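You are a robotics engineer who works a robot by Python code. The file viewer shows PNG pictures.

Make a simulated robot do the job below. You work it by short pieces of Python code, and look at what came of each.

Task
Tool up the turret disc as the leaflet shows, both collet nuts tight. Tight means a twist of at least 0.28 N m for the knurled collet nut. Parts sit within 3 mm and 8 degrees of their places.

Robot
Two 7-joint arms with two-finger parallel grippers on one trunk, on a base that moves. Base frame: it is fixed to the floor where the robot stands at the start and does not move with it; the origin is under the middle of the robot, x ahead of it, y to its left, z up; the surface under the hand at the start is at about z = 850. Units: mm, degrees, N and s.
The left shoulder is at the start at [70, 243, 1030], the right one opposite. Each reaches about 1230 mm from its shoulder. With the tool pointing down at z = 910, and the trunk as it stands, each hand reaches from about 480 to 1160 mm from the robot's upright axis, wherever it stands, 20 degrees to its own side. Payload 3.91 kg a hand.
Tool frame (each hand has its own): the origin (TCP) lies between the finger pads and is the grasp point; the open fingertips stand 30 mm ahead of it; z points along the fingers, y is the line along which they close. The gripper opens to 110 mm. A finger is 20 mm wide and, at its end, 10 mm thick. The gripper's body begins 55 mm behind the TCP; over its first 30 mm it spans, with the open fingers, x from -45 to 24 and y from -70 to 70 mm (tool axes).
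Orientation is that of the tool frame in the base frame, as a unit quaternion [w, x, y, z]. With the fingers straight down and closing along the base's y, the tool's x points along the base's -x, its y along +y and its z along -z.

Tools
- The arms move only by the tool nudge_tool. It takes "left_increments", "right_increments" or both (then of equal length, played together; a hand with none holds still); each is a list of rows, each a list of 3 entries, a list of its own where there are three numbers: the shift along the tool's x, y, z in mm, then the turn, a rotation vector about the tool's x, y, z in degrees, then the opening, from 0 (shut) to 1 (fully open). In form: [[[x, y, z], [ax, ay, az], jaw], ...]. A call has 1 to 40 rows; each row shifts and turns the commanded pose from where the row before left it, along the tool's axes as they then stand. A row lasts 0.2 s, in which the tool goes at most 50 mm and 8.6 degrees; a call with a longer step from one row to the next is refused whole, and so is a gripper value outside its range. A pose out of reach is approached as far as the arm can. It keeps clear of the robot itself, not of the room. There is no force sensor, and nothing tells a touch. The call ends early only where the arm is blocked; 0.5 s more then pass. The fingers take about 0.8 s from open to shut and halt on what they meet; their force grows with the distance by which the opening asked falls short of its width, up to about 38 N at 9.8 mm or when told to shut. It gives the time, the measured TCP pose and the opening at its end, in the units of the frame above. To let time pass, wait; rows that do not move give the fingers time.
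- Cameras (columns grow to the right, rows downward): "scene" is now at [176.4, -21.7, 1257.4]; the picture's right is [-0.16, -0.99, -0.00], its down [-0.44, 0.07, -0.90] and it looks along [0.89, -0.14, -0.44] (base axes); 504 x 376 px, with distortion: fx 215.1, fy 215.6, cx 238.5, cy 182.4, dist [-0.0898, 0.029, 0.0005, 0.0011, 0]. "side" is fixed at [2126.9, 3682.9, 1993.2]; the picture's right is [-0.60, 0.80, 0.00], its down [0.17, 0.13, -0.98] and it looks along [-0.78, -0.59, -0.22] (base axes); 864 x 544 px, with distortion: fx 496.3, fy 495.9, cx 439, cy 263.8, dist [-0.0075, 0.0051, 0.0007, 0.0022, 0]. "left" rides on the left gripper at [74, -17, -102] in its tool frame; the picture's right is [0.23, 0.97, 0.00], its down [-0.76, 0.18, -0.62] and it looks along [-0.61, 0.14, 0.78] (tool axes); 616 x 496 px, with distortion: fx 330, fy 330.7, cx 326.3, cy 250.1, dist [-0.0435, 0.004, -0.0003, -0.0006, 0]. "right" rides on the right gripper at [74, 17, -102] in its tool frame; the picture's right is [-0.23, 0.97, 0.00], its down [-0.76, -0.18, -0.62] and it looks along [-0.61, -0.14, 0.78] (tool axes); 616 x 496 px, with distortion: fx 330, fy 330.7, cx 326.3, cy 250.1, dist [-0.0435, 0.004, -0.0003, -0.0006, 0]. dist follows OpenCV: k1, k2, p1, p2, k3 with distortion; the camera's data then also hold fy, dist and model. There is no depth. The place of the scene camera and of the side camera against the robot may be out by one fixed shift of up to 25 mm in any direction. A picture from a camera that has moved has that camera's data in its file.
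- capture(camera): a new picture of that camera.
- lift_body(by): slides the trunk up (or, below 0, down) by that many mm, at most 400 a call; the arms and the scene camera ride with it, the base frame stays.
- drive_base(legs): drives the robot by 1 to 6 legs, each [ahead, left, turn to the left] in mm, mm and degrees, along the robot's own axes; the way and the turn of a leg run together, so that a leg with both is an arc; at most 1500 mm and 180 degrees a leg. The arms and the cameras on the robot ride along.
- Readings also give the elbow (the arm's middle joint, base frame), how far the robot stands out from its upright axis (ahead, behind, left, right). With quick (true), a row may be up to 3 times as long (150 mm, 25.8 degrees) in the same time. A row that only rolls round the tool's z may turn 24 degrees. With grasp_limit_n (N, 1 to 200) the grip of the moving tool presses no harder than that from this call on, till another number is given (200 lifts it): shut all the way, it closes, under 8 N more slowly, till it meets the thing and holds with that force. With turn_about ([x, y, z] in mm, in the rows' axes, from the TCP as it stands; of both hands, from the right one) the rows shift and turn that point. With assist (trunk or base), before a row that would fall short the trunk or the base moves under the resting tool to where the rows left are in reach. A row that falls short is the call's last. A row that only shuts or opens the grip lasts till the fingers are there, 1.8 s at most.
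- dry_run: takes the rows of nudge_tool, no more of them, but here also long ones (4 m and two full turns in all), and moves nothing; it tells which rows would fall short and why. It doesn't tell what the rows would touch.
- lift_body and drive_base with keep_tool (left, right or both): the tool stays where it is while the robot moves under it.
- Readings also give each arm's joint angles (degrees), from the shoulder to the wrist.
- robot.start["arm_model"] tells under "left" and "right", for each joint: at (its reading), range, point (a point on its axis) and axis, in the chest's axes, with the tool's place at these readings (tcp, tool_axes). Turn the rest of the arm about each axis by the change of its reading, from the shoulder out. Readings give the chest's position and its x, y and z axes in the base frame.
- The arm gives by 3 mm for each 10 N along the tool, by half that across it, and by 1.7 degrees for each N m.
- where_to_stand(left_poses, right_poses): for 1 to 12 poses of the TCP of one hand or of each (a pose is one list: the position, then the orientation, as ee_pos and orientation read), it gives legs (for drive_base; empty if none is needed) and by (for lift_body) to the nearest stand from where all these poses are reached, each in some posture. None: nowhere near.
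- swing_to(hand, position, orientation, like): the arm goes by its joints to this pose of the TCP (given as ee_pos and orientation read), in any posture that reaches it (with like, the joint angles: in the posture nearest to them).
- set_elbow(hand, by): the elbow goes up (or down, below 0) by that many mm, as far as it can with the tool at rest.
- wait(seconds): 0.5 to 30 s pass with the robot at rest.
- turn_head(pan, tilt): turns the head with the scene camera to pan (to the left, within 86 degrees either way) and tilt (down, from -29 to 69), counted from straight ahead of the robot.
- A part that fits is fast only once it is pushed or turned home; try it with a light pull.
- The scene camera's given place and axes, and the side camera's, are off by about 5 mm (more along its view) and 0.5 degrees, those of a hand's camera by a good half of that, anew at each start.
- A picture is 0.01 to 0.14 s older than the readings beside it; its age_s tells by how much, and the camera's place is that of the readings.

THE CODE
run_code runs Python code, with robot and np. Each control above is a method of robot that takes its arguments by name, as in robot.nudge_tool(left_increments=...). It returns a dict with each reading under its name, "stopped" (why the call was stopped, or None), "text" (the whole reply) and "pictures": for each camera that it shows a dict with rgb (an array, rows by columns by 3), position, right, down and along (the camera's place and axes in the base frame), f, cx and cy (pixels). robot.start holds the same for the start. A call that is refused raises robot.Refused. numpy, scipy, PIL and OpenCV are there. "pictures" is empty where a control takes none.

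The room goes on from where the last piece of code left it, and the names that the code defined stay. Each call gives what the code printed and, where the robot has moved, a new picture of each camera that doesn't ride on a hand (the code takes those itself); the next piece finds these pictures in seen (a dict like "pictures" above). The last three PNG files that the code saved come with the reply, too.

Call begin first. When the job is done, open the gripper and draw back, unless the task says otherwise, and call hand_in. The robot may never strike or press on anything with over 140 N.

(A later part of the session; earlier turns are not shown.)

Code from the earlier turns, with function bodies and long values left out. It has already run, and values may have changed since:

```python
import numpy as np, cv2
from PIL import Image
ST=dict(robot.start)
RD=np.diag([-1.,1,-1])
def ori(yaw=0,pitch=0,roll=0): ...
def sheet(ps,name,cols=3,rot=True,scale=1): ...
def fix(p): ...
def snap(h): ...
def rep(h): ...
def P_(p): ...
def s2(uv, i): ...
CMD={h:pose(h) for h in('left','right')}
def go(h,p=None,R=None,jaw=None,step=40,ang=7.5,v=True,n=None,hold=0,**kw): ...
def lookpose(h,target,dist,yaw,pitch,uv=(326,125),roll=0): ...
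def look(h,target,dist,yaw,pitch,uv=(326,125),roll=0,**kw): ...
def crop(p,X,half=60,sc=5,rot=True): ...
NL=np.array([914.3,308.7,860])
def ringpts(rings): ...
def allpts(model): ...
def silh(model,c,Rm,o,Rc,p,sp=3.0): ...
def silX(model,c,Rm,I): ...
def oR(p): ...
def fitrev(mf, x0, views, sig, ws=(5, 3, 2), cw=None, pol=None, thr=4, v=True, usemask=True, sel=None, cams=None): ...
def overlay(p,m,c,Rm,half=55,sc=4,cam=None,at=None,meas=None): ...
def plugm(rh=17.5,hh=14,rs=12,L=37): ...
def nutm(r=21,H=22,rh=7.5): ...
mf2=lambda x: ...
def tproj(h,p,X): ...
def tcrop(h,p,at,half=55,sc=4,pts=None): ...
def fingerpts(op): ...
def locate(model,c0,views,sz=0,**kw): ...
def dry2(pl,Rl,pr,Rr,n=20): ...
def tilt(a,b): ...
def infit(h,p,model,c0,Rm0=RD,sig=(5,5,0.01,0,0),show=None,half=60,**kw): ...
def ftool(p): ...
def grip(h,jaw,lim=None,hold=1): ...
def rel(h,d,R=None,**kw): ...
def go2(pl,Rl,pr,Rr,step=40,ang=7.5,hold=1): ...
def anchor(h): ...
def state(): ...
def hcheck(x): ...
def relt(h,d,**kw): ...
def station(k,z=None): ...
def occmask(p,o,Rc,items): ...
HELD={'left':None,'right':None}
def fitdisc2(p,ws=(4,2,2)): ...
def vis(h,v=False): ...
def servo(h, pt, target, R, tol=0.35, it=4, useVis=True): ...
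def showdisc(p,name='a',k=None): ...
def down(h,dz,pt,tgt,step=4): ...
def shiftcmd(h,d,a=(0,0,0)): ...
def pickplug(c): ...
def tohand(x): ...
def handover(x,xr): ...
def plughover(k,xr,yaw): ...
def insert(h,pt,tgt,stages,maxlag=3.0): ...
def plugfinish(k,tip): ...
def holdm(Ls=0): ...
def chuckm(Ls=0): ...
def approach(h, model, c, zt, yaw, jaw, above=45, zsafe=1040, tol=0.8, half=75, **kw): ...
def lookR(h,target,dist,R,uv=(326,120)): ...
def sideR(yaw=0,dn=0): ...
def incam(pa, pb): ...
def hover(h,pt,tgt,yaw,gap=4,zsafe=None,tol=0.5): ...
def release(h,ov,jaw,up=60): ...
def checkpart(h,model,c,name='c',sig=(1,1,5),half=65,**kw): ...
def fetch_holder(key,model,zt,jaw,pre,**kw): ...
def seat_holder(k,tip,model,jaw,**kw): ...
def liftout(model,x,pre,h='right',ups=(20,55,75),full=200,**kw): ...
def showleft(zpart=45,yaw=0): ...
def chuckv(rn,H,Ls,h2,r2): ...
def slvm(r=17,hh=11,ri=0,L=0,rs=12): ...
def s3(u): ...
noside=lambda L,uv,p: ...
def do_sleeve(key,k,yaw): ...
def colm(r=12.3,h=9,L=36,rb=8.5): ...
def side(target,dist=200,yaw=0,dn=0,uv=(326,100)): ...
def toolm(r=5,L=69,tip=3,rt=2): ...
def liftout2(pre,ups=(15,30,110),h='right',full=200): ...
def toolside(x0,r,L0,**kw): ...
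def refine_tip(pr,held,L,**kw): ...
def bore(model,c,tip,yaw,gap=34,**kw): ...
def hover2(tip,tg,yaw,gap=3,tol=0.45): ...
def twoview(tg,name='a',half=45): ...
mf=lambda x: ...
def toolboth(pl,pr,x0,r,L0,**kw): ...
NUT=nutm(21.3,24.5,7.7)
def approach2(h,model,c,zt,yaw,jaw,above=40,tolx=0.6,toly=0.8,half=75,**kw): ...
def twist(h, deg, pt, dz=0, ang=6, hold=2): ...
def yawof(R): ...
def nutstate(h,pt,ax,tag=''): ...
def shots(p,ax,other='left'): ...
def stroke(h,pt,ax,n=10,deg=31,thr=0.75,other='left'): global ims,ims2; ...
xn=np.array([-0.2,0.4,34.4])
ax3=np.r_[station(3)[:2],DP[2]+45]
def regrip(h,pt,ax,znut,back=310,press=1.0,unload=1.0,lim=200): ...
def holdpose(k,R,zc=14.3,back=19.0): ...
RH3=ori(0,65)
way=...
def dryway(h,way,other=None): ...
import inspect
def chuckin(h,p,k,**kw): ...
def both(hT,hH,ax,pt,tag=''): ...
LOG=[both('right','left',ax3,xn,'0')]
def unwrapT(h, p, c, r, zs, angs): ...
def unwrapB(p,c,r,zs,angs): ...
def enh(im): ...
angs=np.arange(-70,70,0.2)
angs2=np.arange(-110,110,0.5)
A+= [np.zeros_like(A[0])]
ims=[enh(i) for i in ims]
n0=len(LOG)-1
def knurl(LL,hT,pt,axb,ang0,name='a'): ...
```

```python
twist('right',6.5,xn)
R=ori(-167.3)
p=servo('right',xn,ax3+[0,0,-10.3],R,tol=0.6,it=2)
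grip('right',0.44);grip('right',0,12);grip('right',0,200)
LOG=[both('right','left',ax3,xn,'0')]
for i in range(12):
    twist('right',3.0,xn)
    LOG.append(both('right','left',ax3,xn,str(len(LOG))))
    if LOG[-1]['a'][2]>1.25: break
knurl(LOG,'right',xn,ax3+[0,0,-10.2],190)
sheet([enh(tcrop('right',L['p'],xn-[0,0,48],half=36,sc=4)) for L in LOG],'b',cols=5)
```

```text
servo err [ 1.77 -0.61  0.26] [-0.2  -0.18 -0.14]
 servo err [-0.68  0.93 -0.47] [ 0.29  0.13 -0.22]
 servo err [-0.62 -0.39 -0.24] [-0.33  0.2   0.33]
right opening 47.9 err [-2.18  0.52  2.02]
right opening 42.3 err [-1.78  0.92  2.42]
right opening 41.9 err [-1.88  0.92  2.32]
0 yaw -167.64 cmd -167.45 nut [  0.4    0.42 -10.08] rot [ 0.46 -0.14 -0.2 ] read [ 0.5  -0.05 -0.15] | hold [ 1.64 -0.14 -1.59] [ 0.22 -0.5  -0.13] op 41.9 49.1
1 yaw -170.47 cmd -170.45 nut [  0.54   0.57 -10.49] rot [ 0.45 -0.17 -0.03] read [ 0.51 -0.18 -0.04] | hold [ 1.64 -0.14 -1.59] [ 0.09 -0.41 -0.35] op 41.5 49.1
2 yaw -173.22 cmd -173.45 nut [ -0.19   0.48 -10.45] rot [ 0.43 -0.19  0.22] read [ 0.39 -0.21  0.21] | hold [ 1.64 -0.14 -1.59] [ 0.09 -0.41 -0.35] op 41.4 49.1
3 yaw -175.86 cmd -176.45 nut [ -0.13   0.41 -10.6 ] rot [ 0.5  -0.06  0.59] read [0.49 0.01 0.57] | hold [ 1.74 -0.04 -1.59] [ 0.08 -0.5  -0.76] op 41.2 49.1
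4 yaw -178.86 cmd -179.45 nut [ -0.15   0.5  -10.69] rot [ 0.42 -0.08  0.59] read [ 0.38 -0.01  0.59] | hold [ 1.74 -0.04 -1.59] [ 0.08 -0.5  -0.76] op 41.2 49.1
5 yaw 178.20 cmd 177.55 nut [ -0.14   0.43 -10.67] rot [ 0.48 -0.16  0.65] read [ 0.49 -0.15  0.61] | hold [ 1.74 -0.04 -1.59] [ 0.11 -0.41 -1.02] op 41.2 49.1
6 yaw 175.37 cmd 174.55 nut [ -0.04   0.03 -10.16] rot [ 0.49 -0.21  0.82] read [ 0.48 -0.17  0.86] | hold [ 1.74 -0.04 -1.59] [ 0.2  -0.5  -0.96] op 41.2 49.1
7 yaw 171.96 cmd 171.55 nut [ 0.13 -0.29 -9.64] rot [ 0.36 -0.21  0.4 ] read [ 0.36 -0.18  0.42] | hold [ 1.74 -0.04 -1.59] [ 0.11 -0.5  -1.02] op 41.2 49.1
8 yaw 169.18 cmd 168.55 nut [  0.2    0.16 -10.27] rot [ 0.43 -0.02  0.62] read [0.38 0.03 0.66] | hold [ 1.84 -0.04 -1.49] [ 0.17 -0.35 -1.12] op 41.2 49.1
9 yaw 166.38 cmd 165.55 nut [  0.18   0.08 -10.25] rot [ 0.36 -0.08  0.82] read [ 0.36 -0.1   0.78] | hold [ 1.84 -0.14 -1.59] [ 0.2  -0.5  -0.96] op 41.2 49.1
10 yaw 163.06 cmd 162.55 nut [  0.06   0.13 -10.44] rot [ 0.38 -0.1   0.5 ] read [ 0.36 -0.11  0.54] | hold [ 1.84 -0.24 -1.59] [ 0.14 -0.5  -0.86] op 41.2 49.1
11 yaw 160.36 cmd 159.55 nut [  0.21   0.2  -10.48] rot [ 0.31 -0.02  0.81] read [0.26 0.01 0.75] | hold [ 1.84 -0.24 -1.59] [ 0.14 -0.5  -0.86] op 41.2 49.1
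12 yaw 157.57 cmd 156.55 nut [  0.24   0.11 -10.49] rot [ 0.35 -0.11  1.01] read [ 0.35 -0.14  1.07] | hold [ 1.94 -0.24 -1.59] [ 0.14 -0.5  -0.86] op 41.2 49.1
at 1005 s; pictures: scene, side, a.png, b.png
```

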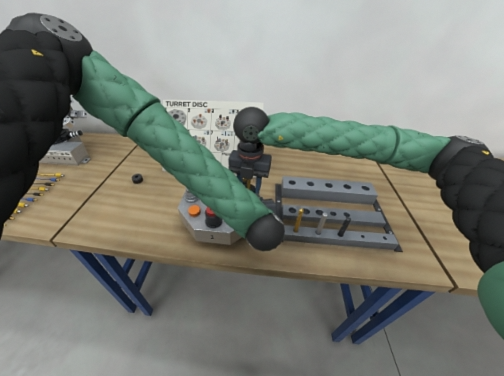

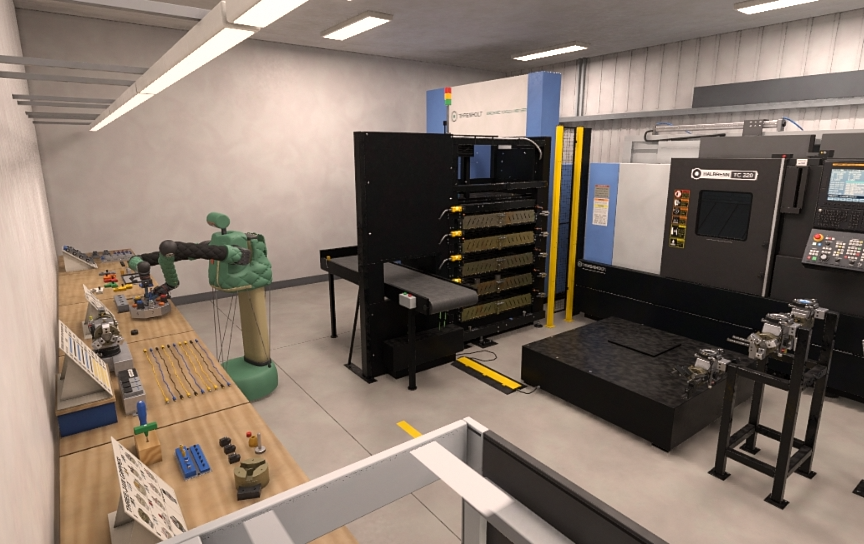

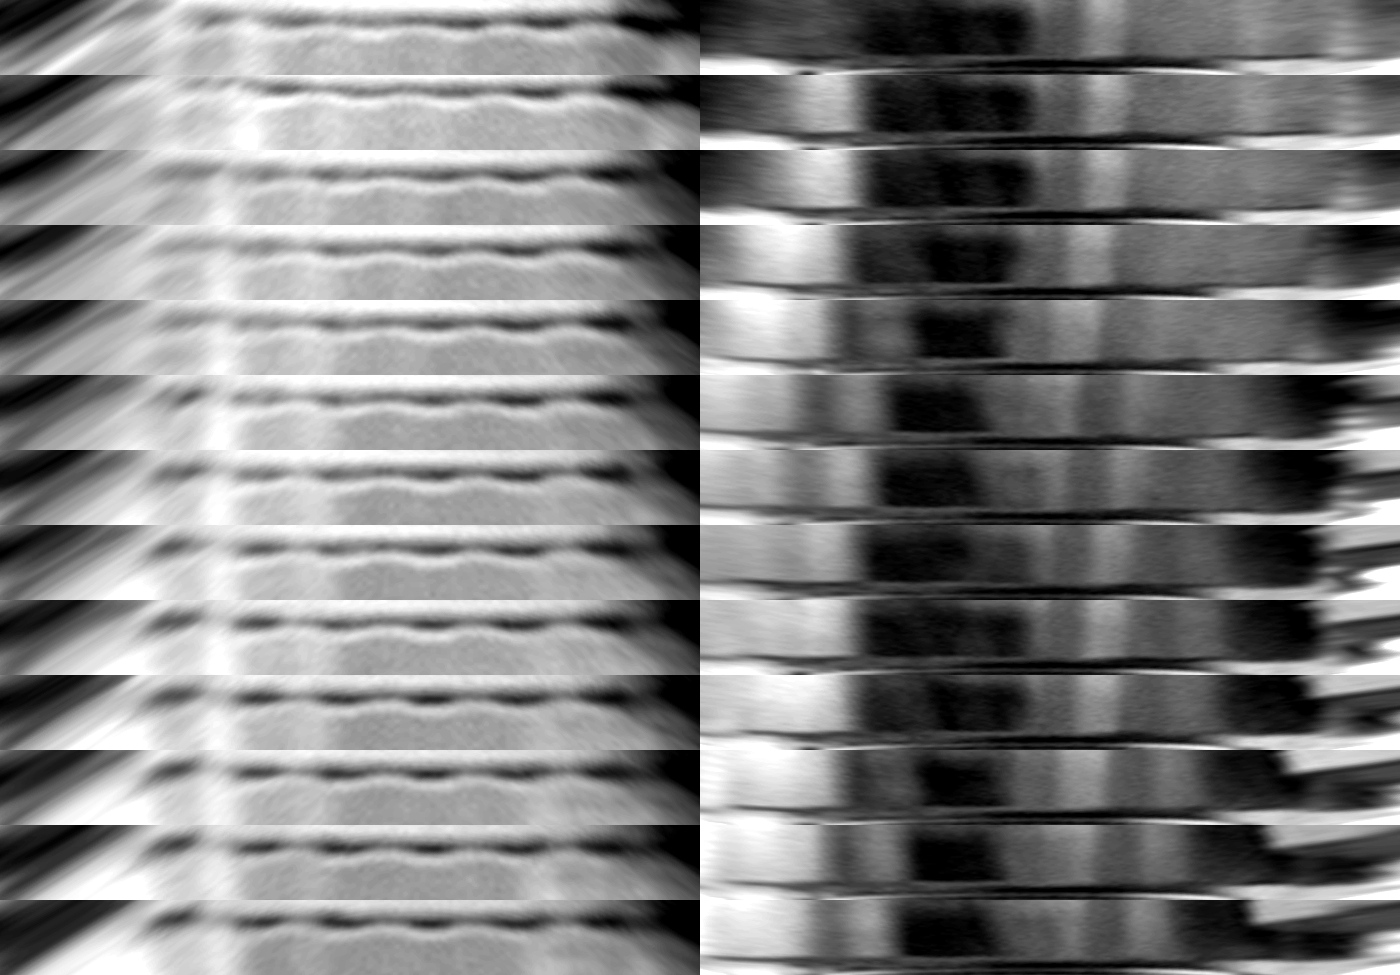

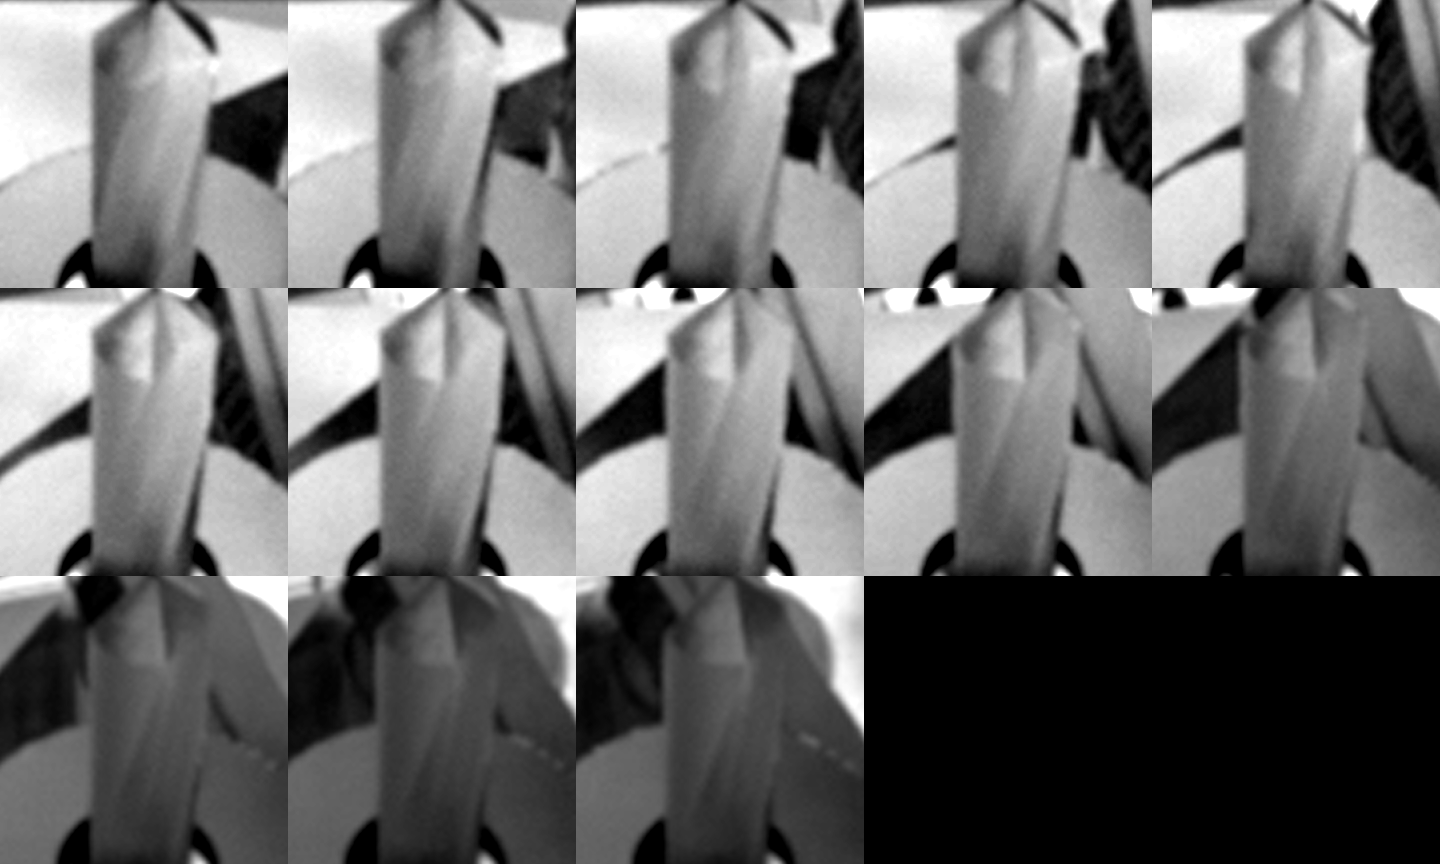

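```python
def tightstroke(hT,hH,pt,ax,znut,yaw0,n,step=3.0,stop=1.35,ang0=190,jaw=0.5):
    global LOG
    grip(hT,0.45);L=both(hT,hH,ax,pt,'open');grip(hT,jaw)
    d=(yaw0-yawof(CMD[hT][1])+180)%360-180
    twist(hT,-d,pt,ang=8)
    servo(hT,pt,ax+[0,0,znut],ori(yaw0),tol=0.7,it=2)
    grip(hT,0.44);grip(hT,0,12);grip(hT,0,200)
    LOG=[both(hT,hH,ax,pt,'0')]
    for i in range(n):
        twist(hT,step,pt)
        LOG.append(both(hT,hH,ax,pt,str(len(LOG))))
        if LOG[-1]['a'][2]>stop: break
    knurl(LOG,hT,pt,ax+[0,0,znut],ang0)
tightstroke('right','left',xn,ax3,-10.5,-171.5,11)
sheet([enh(tcrop('right',L['p'],xn-[0,0,48],half=36,sc=4)) for L in LOG],'b',cols=4)
```

```text
right opening 49.4 err [-1.11 -0.11  1.92]
open yaw 156.45 cmd 156.55 nut [ 1.14 -0.6  -9.95] rot [ 0.34 -0.1  -0.11] read [ 0.35 -0.14 -0.1 ] | hold [ 1.84 -0.34 -1.59] [ 0.16 -0.35 -0.04] op 49.4 49.1
right opening 55.1 err [-0.81 -0.11  1.42]
 servo err [ 0.07 -0.21  1.15] [ 0.05 -0.08  0.42]
right opening 48.1 err [-0.73  0.03  0.52]
right opening 41.3 err [-1.53 -0.37 -0.38]
right opening 41.0 err [-1.53 -0.37 -0.38]
0 yaw -171.40 cmd -171.50 nut [ -0.13  -0.07 -12.1 ] rot [ 0.37 -0.11  0.1 ] read [ 0.38 -0.08  0.1 ] | hold [ 1.94 -0.54 -1.59] [ 0.16 -0.5  -0.04] op 41.0 49.1
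1 yaw -173.50 cmd -174.50 nut [ -0.29   0.08 -12.23] rot [ 0.39 -0.03  1.  ] read [0.38 0.02 1.04] | hold [ 2.04 -0.14 -1.59] [ 0.14 -0.41 -0.86] op 41.0 49.1
2 yaw -176.46 cmd -177.50 nut [ -0.25   0.15 -12.16] rot [ 0.28 -0.07  1.04] read [ 0.27 -0.12  1.05] | hold [ 2.04 -0.14 -1.59] [ 0.11 -0.5  -1.02] op 41.0 49.1
3 yaw -179.53 cmd 179.50 nut [ -0.12  -0.14 -11.57] rot [ 0.22 -0.08  0.97] read [ 0.15 -0.13  0.96] | hold [ 2.04 -0.14 -1.59] [ 0.11 -0.5  -1.02] op 41.0 49.1
4 yaw 177.43 cmd 176.50 nut [ -0.18   0.   -11.88] rot [ 0.28 -0.06  0.93] read [ 0.26 -0.03  0.86] | hold [ 2.04 -0.14 -1.59] [ 0.11 -0.5  -1.02] op 41.0 49.1
5 yaw 174.67 cmd 173.50 nut [ -0.13   0.15 -12.07] rot [ 0.28 -0.02  1.17] read [ 0.26 -0.04  1.23] | hold [ 2.04 -0.14 -1.59] [ 0.17 -0.5  -1.12] op 41.0 49.1
6 yaw 171.52 cmd 170.50 nut [ -0.27   0.08 -12.08] rot [ 0.33 -0.03  1.02] read [ 0.37 -0.07  1.01] | hold [ 2.04 -0.24 -1.59] [ 0.17 -0.5  -1.12] op 41.0 49.1
7 yaw 168.55 cmd 167.50 nut [ -0.3    0.04 -11.97] rot [ 0.22 -0.05  1.05] read [ 0.14 -0.06  1.02] | hold [ 1.94 -0.24 -1.59] [ 0.17 -0.5  -1.12] op 41.0 49.1
8 yaw 165.61 cmd 164.50 nut [ -0.39  -0.21 -11.92] rot [0.38 0.02 1.11] read [0.38 0.01 1.02] | hold [ 1.94 -0.44 -1.49] [ 0.13 -0.5  -1.27] op 41.0 49.1
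9 yaw 162.71 cmd 161.50 nut [ -0.32  -0.37 -11.79] rot [ 0.34 -0.09  1.21] read [ 0.36 -0.12  1.25] | hold [ 1.94 -0.44 -1.49] [ 0.13 -0.5  -1.27] op 41.0 49.1
10 yaw 159.64 cmd 158.50 nut [ -0.19  -0.34 -11.83] rot [0.37 0.08 1.14] read [0.39 0.09 1.1 ] | hold [ 1.94 -0.54 -1.49] [ 0.17 -0.41 -1.12] op 41.0 49.1
11 yaw 156.83 cmd 155.50 nut [ -0.11   0.02 -11.84] rot [0.39 0.01 1.33] read [ 0.37 -0.03  1.32] | hold [ 2.04 -0.34 -1.49] [ 0.19 -0.35 -1.37] op 41.0 49.1
at 1019 s; pictures: scene, side, a.png, b.png
```

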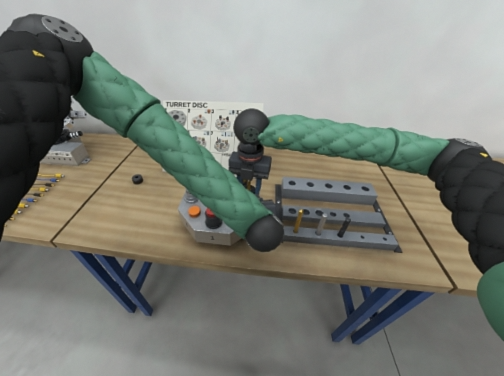

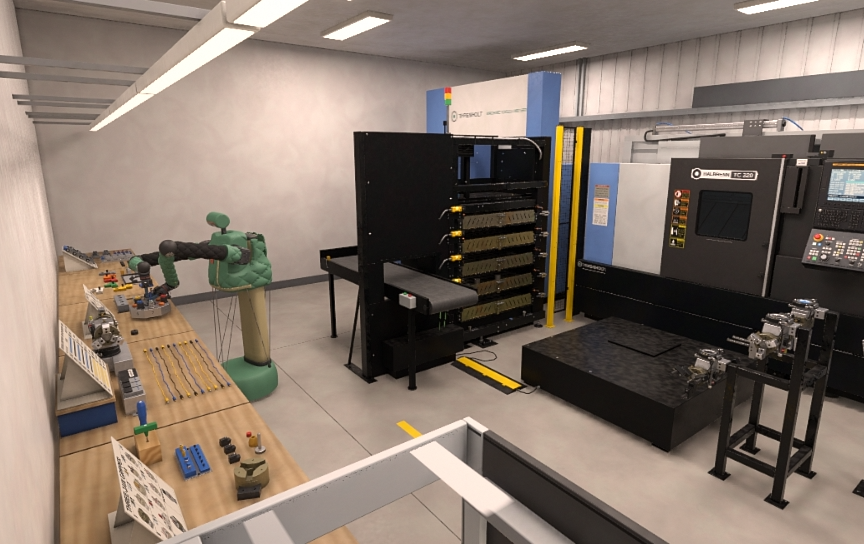

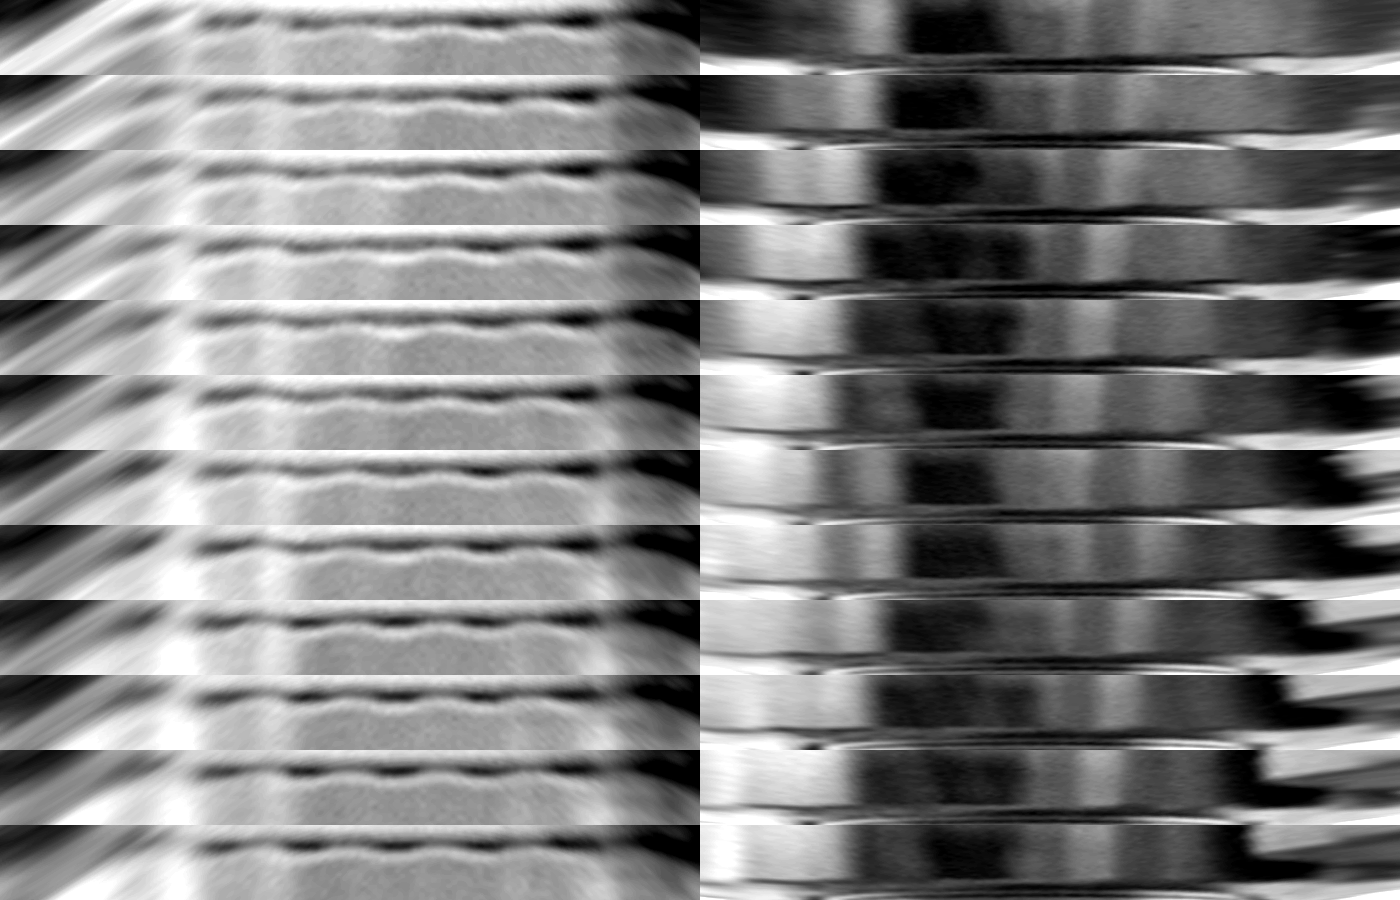

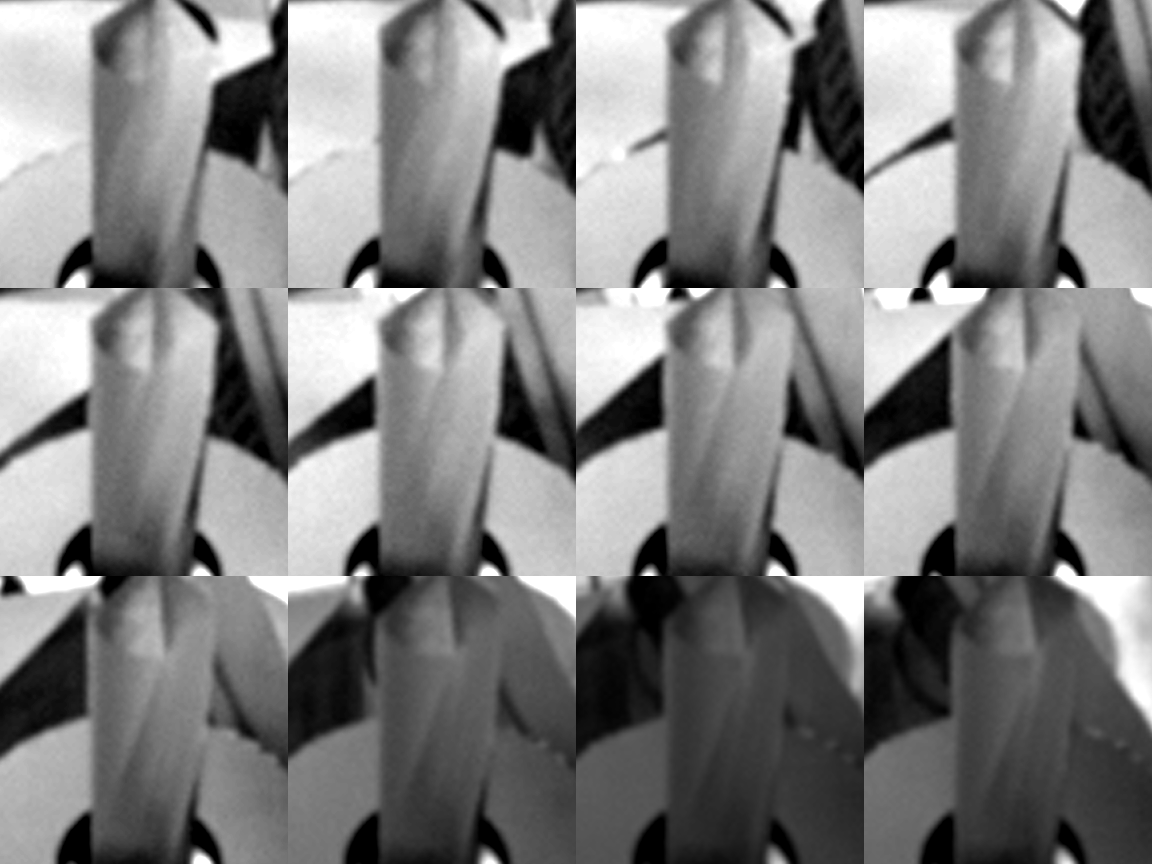

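```python
grip('right',0.45);L=both('right','left',ax3,xn,'open');grip('right',0.5)
twist('right',-24,xn,ang=8)
rel('right',[0,0,30],step=10,v=False);rel('right',[0,0,120],step=25,hold=1)
go('right',[700,-150,1150],ori(-160),v=False)
grip('left',0.5);grip('left',0.57)
relt('left',[-1.0,0,-6],step=3,hold=1,v=False)
go('left',*way[4],step=12,hold=2);state()
pl=snap('left');x,t,Rt=chuckin('left',pl,3);Image.fromarray(infit.im).save('a.png')
```

```text
right opening 49.3 err [-1.72 -0.71  2.72]
open yaw 155.13 cmd 155.50 nut [ 0.3  -0.95 -9.97] rot [ 0.46 -0.38 -0.37] read [ 0.52 -0.42 -0.32] | hold [ 1.84 -0.24 -1.59] [ 0.12 -0.35 -0.19] op 49.3 49.1
right opening 55.0 err [-2.52 -1.31  2.92]
right at [ 642.  -109.7 1148. ] err [-2.62  0.76  1.92] ang [ 0.26 -0.02 -0.07] open 55.0
left opening 55.4 err [ 2.04 -0.24 -1.69]
left opening 62.1 err [ 1.94  0.36 -1.69]
left at [ 562.7 -109.4  978.7] err [ 1.66  1.15 -0.84] ang [ 0.12 -0.5  -0.19] open 62.3
L [109.0, 1.1, -125.3, 132.0, -146.2, 100.7, -39.1] [591.0, 223.5, 1375.5] R [91.8, 44.1, -77.6, 113.3, -83.7, 101.8, 50.0] [481.0, -594.0, 1241.3] chest [11.6, -3.6, 1219.6]
fit [12.03 -0.19 95.08  0.    0.  ] res 0.34 [138]
chuck base in tool [12.03 -0.19 95.08] expected [14.03 -1.41 93.26]  in base [ 645.09 -109.34  928.27]
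at 1031 s; pictures: scene, side, a.png
```

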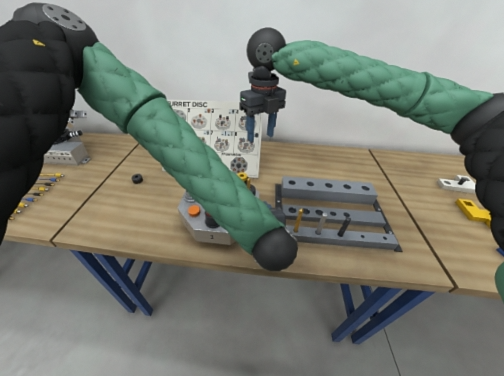

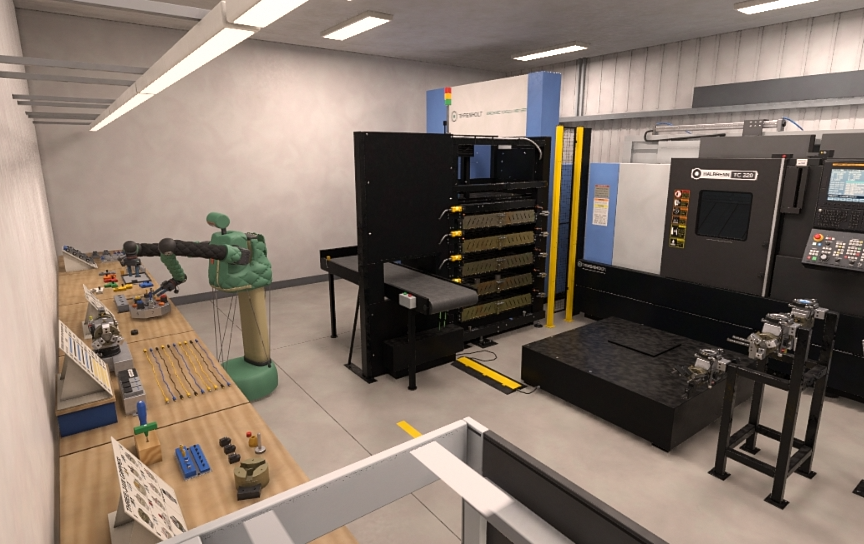

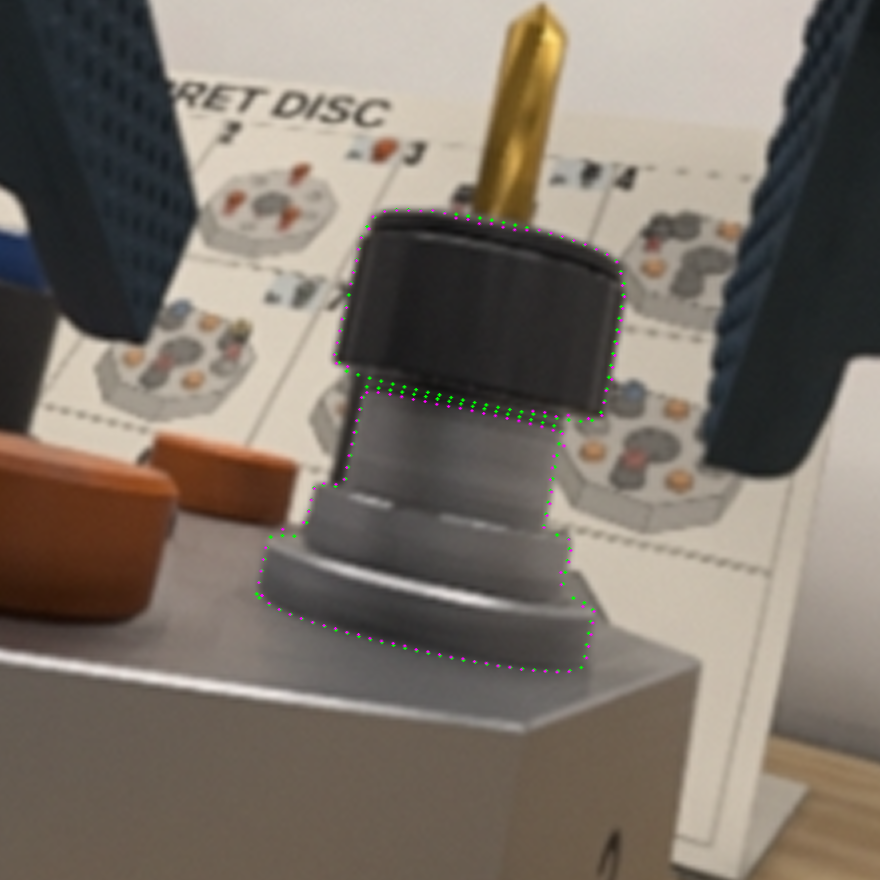

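```python
go('left',[535,-110.5,1030],RH3,step=20,v=False)
for q,Rq in way[3:0:-1]:
    go('left',q,Rq,v=False)
state();print(NL,NUT)
go('left',[860,307.9,1050],ori(0),jaw=0.55,hold=2);state()
pl=snap('left');sheet([pl],'a',cols=1,scale=2)
```

```text
L [129.4, 56.6, -122.3, 120.7, -72.0, 80.6, -123.4] [332.1, 673.6, 1408.8] R [91.8, 44.4, -77.5, 113.3, -83.7, 101.7, 49.7] [481.8, -594.1, 1239.9] chest [10.2, 2.6, 1218.7]
[914.3 308.7 860. ] {'pieces': [[(19.8, 0), (21.3, 2), (21.3, 21.5), (19.8, 24.5)]], 'rims': [(7.7, 24.5, 1)]}
left at [ 860.6  310.6 1052.1] err [0.6 2.7 2.1] ang [ 0.11 -0.46 -0.34] open 60.9
L [114.2, 44.1, -122.3, 91.5, -73.5, 74.5, -139.7] [454.1, 594.6, 1368.1] R [92.0, 44.4, -77.4, 113.4, -83.5, 101.9, 49.9] [481.8, -593.4, 1241.6] chest [12.5, 0.3, 1216.6]
at 1039 s; pictures: scene, side, a.png
```

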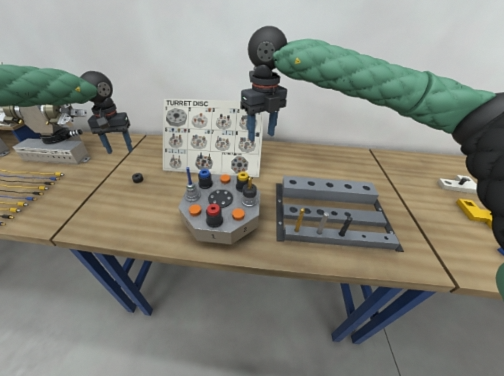

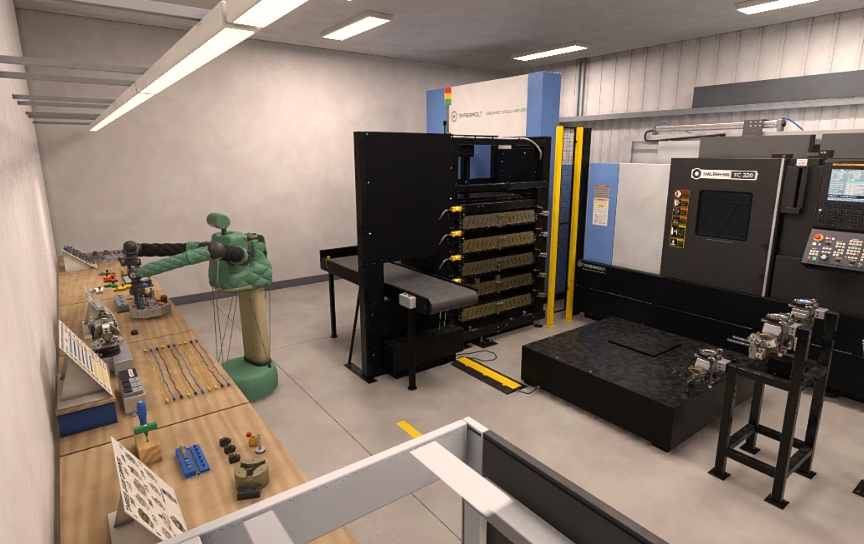

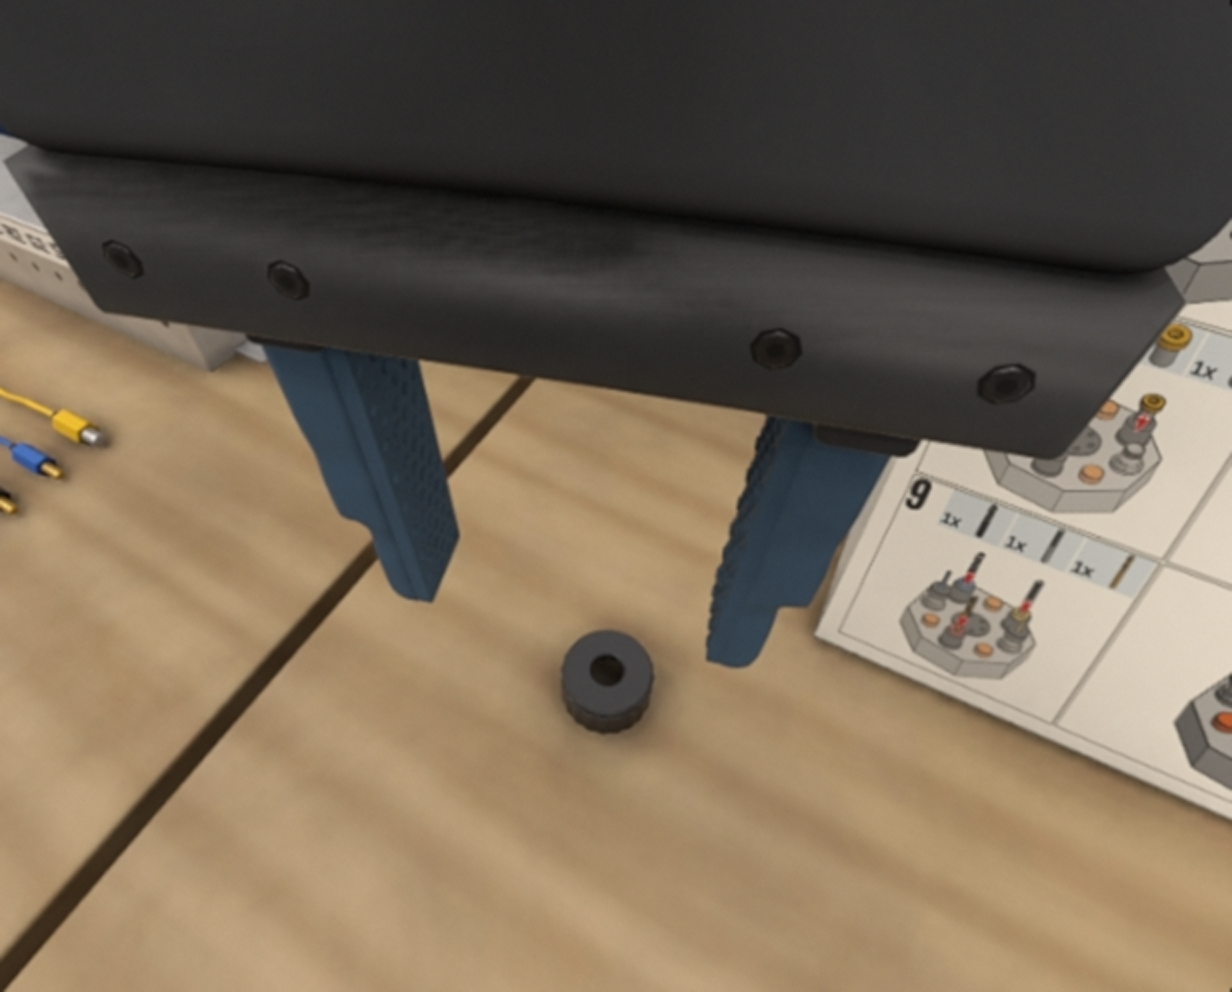

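```python
c=locate(NUT,[911.7,307.9,851],[pl],pol=1)
go('left',[c[0],c[1],1000],ori(0),step=25,v=False)
x=approach2('left',NUT,c,35.3,0,0.55,pol=1);state()
```

```text
fit [911.12 307.03 851.  ] res 0.19 [77]
fit [ 2.15 -1.28 80.03  0.    0.  ] res 0.3 [137]
fit [ 0.78  0.14 33.16  0.    0.  ] res 0.4 [133]
fit [ 0.85  0.11 33.32  0.    0.  ] res 0.38 [133]
fit [-0.71 -0.34 34.63  0.    0.  ] res 0.35 [136]
fit [ 0.29 -0.42 33.91  0.    0.  ] res 0.36 [134]
  part in base [911.54 307.61 851.  ] tilt [ 0.13 -0.46 -0.21]
L [101.9, 37.9, -124.8, 80.7, -75.9, 64.2, -143.3] [509.4, 551.7, 1286.6] R [92.1, 44.4, -77.4, 113.4, -83.4, 101.9, 49.9] [481.6, -596.1, 1240.2] chest [13.3, 1.6, 1215.7]
at 1046 s; pictures: scene, side, a.png
```

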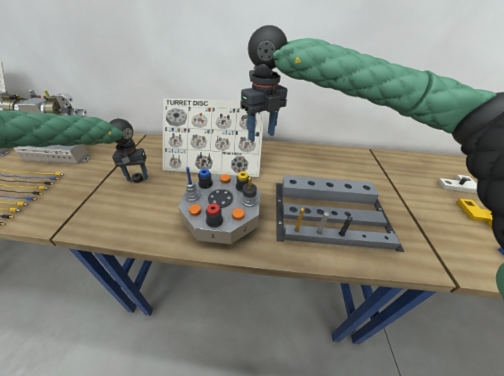

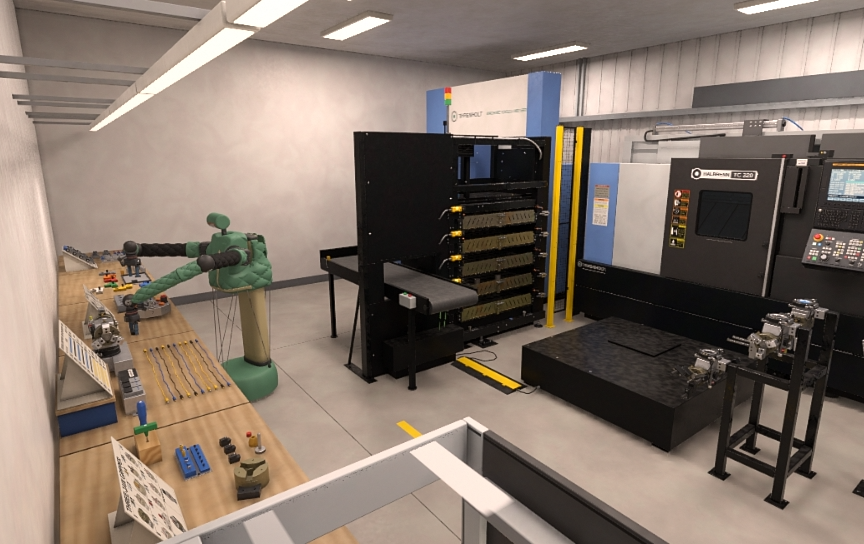

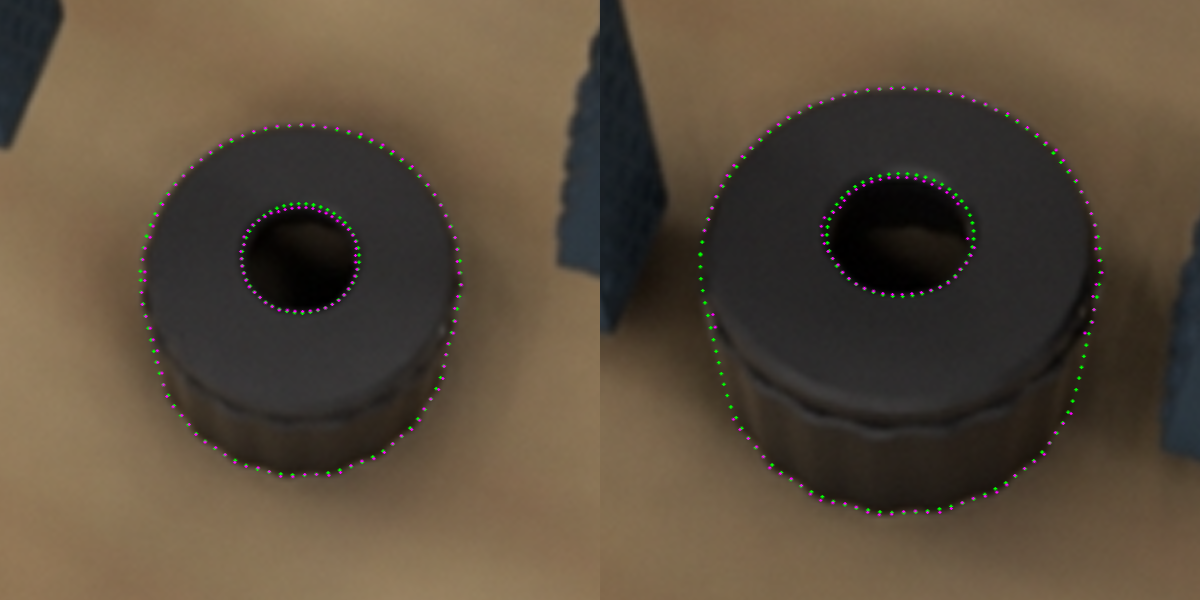

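```python
rel('left',[0,0,1.6],hold=2,v=False)
p=snap('left');t,Rt=ftool(p);x=infit('left',p,NUT,[0,0,t[2]-851],half=75,pol=1)
xa,xb=liftout(NUT,x,0.45,h='left',ups=(15,45,150),pol=1);print(xa,xb);state()
```

```text
fit [ 0.71 -0.47 34.52  0.    0.  ] res 0.42 [136]
left opening 50.0 err [2.43 0.64 3.33]
left opening 42.3 err [2.33 0.74 3.63]
left opening 42.1 err [2.43 0.64 3.73]
fit [ 1.24 -0.17 34.52  0.    0.  ] res 0.35 [115]
fit [ 0.55 -0.04 35.55  0.    0.  ] res 0.3 [92]
[ 1.24 -0.17 34.52] [ 0.55 -0.04 35.55]
L [114.5, 39.8, -120.8, 82.8, -70.3, 78.3, -143.8] [474.2, 561.5, 1382.1] R [91.9, 44.4, -77.4, 113.5, -83.6, 101.8, 49.9] [479.9, -594.8, 1242.4] chest [12.6, 0.2, 1217.5]
at 1053 s; pictures: scene, side, b.png
```

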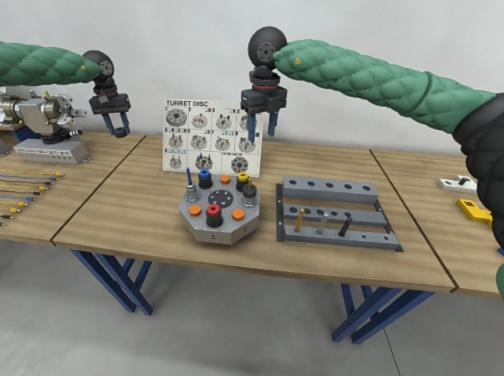

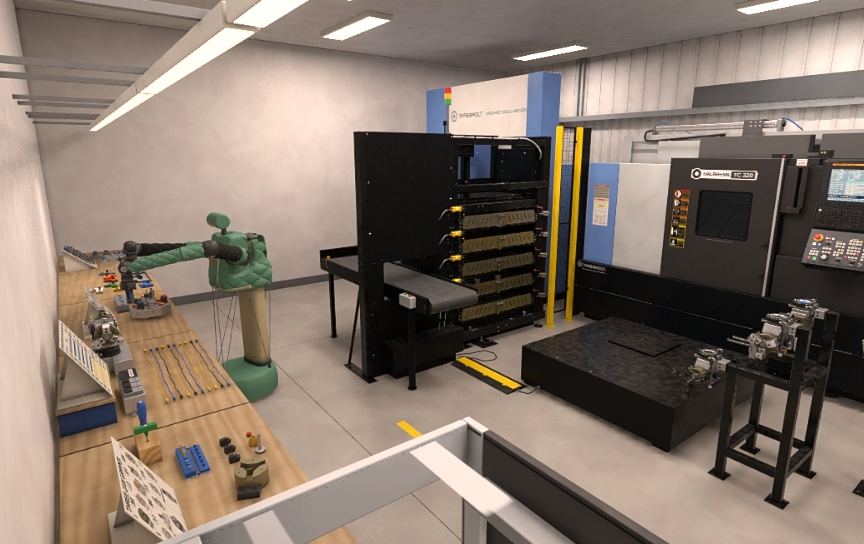

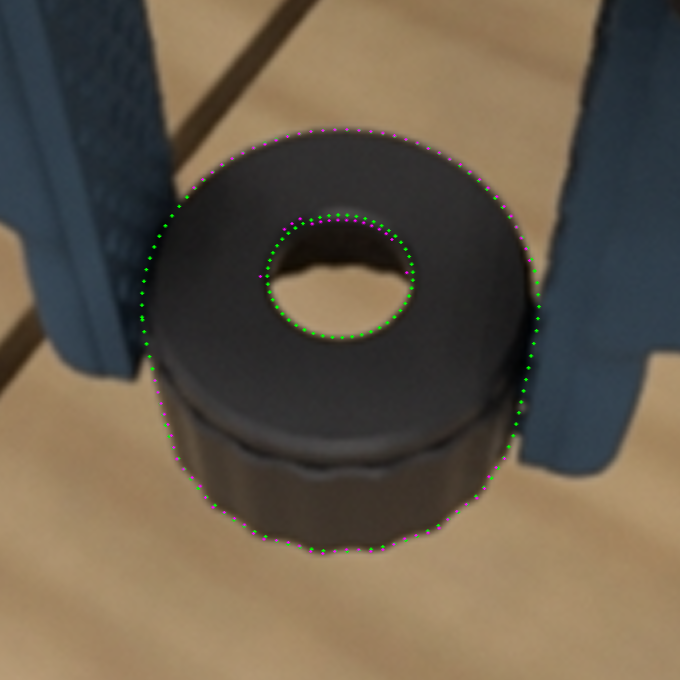

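```python
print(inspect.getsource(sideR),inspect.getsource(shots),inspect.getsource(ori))
print([ (j['range']) for j in robot.start['arm_model']['left']['joints']] if 'joints' in robot.start['arm_model']['left'] else robot.start['arm_model']['left'].keys())
ax7=np.r_[station(7)[:2],ax3[2]]
WATCH7=(np.array([730.,-175,1062]),sideR(190,12));print(WATCH7)
wayR=[(np.array([690.,-280,1160]),ori(-160)),(np.array([690.,-280,1160]),ori(-80)),(np.array([690.,-280,1160]),ori(0)),(np.array([720.,-260,1140]),sideR(190,12)),WATCH7]
dryway('right',wayR)
wayL=[(np.array([760.,260,1150]),ori(0)),(np.array([740.,200,1150]),ori(125)),(np.array([693.,67,1150]),ori(250)),(np.array([693.,67,1000]),ori(250)),(np.array([693.,67,1000]),ori(100)),(np.array([693.,67,1000]),ori(-50))]
dryway('left',wayL[:4])
```

```text
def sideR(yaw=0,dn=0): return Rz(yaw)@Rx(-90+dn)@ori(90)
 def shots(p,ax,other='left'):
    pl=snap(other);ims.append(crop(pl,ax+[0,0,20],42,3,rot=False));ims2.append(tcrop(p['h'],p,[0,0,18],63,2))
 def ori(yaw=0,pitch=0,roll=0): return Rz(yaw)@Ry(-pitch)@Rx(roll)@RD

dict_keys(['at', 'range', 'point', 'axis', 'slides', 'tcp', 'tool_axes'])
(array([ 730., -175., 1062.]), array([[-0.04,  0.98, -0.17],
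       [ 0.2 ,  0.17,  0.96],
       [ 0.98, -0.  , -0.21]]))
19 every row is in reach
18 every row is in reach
at 1053 s; pictures: scene, side
```

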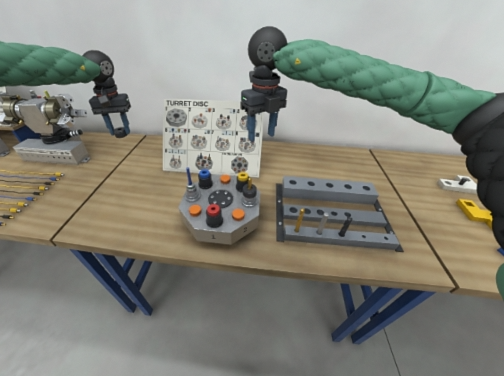

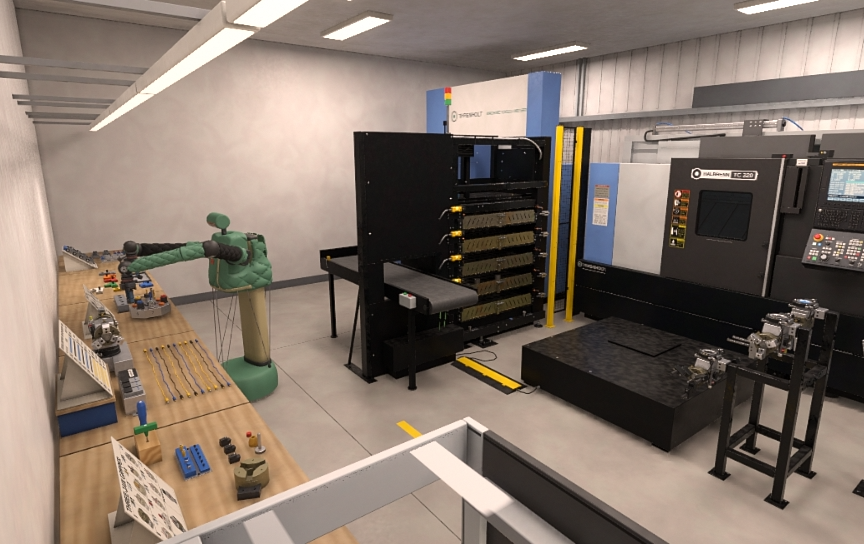

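```python
print(robot.start['arm_model']['left']['range'])
for q,Rq in wayR[:4]:
    go('right',q,Rq,jaw=1.0,v=False)
state()
assert ST['right_elbow'][2]>1080
go('right',*WATCH7,step=25,hold=1);state()
xl=np.array([0.8,-0.1,35.2]);HELD['left']=(NUT,xl,RD)
for q,Rq in wayL[:3]:
    go('left',q,Rq,v=False);state()
pr=snap('right');t,Rt,pl=vis('left',True)
sheet([pl,pr['rgb']],'a',cols=2)
```

```text
[[-66.0, 170.0], [-23.0, 147.0], [-147.0, 147.0], [2.0, 144.0], [-164.0, 164.0], [-115.0, 115.0], [-172.0, 172.0]]
L [113.9, 39.7, -121.0, 82.7, -70.5, 77.7, -143.8] [476.9, 562.8, 1385.4] R [65.7, 64.1, -63.3, 104.4, -25.7, 64.8, -77.0] [319.6, -717.2, 1133.9] chest [11.6, -0.7, 1227.1]
right at [ 725.4 -176.2 1065.9] err [-4.6 -1.2  3.9] ang [ 0.14 -0.1  -0.07] open 110.1
L [114.3, 39.8, -120.8, 82.7, -70.3, 78.2, -143.8] [475.3, 563.4, 1382.0] R [62.7, 57.2, -66.2, 104.8, -30.7, 57.5, -78.1] [360.9, -680.0, 1086.3] chest [11.6, -0.6, 1219.8]
L [123.6, 47.3, -120.3, 105.6, -70.6, 80.2, -129.1] [405.7, 617.1, 1422.7] R [62.7, 57.2, -66.2, 104.6, -30.7, 57.6, -78.2] [363.1, -675.8, 1088.7] chest [11.8, 0.0, 1221.3]
L [127.9, 41.4, -125.2, 108.2, -66.4, 74.8, -0.1] [420.0, 576.7, 1463.3] R [62.8, 57.2, -66.2, 104.7, -30.7, 57.6, -78.0] [363.2, -679.3, 1081.6] chest [12.2, -0.4, 1218.0]
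L [132.5, 28.1, -127.8, 111.6, -59.2, 65.8, 134.2] [446.3, 474.3, 1533.2] R [62.9, 57.1, -66.2, 104.7, -30.8, 57.5, -77.9] [364.6, -676.4, 1085.1] chest [10.9, -3.2, 1218.6]
vis [ 692.78   67.12 1150.96] res 0.15 74 [-0.27 -0.42 -0.74  0.03 -0.02 -0.01]
at 1076 s; pictures: scene, side, a.png
```

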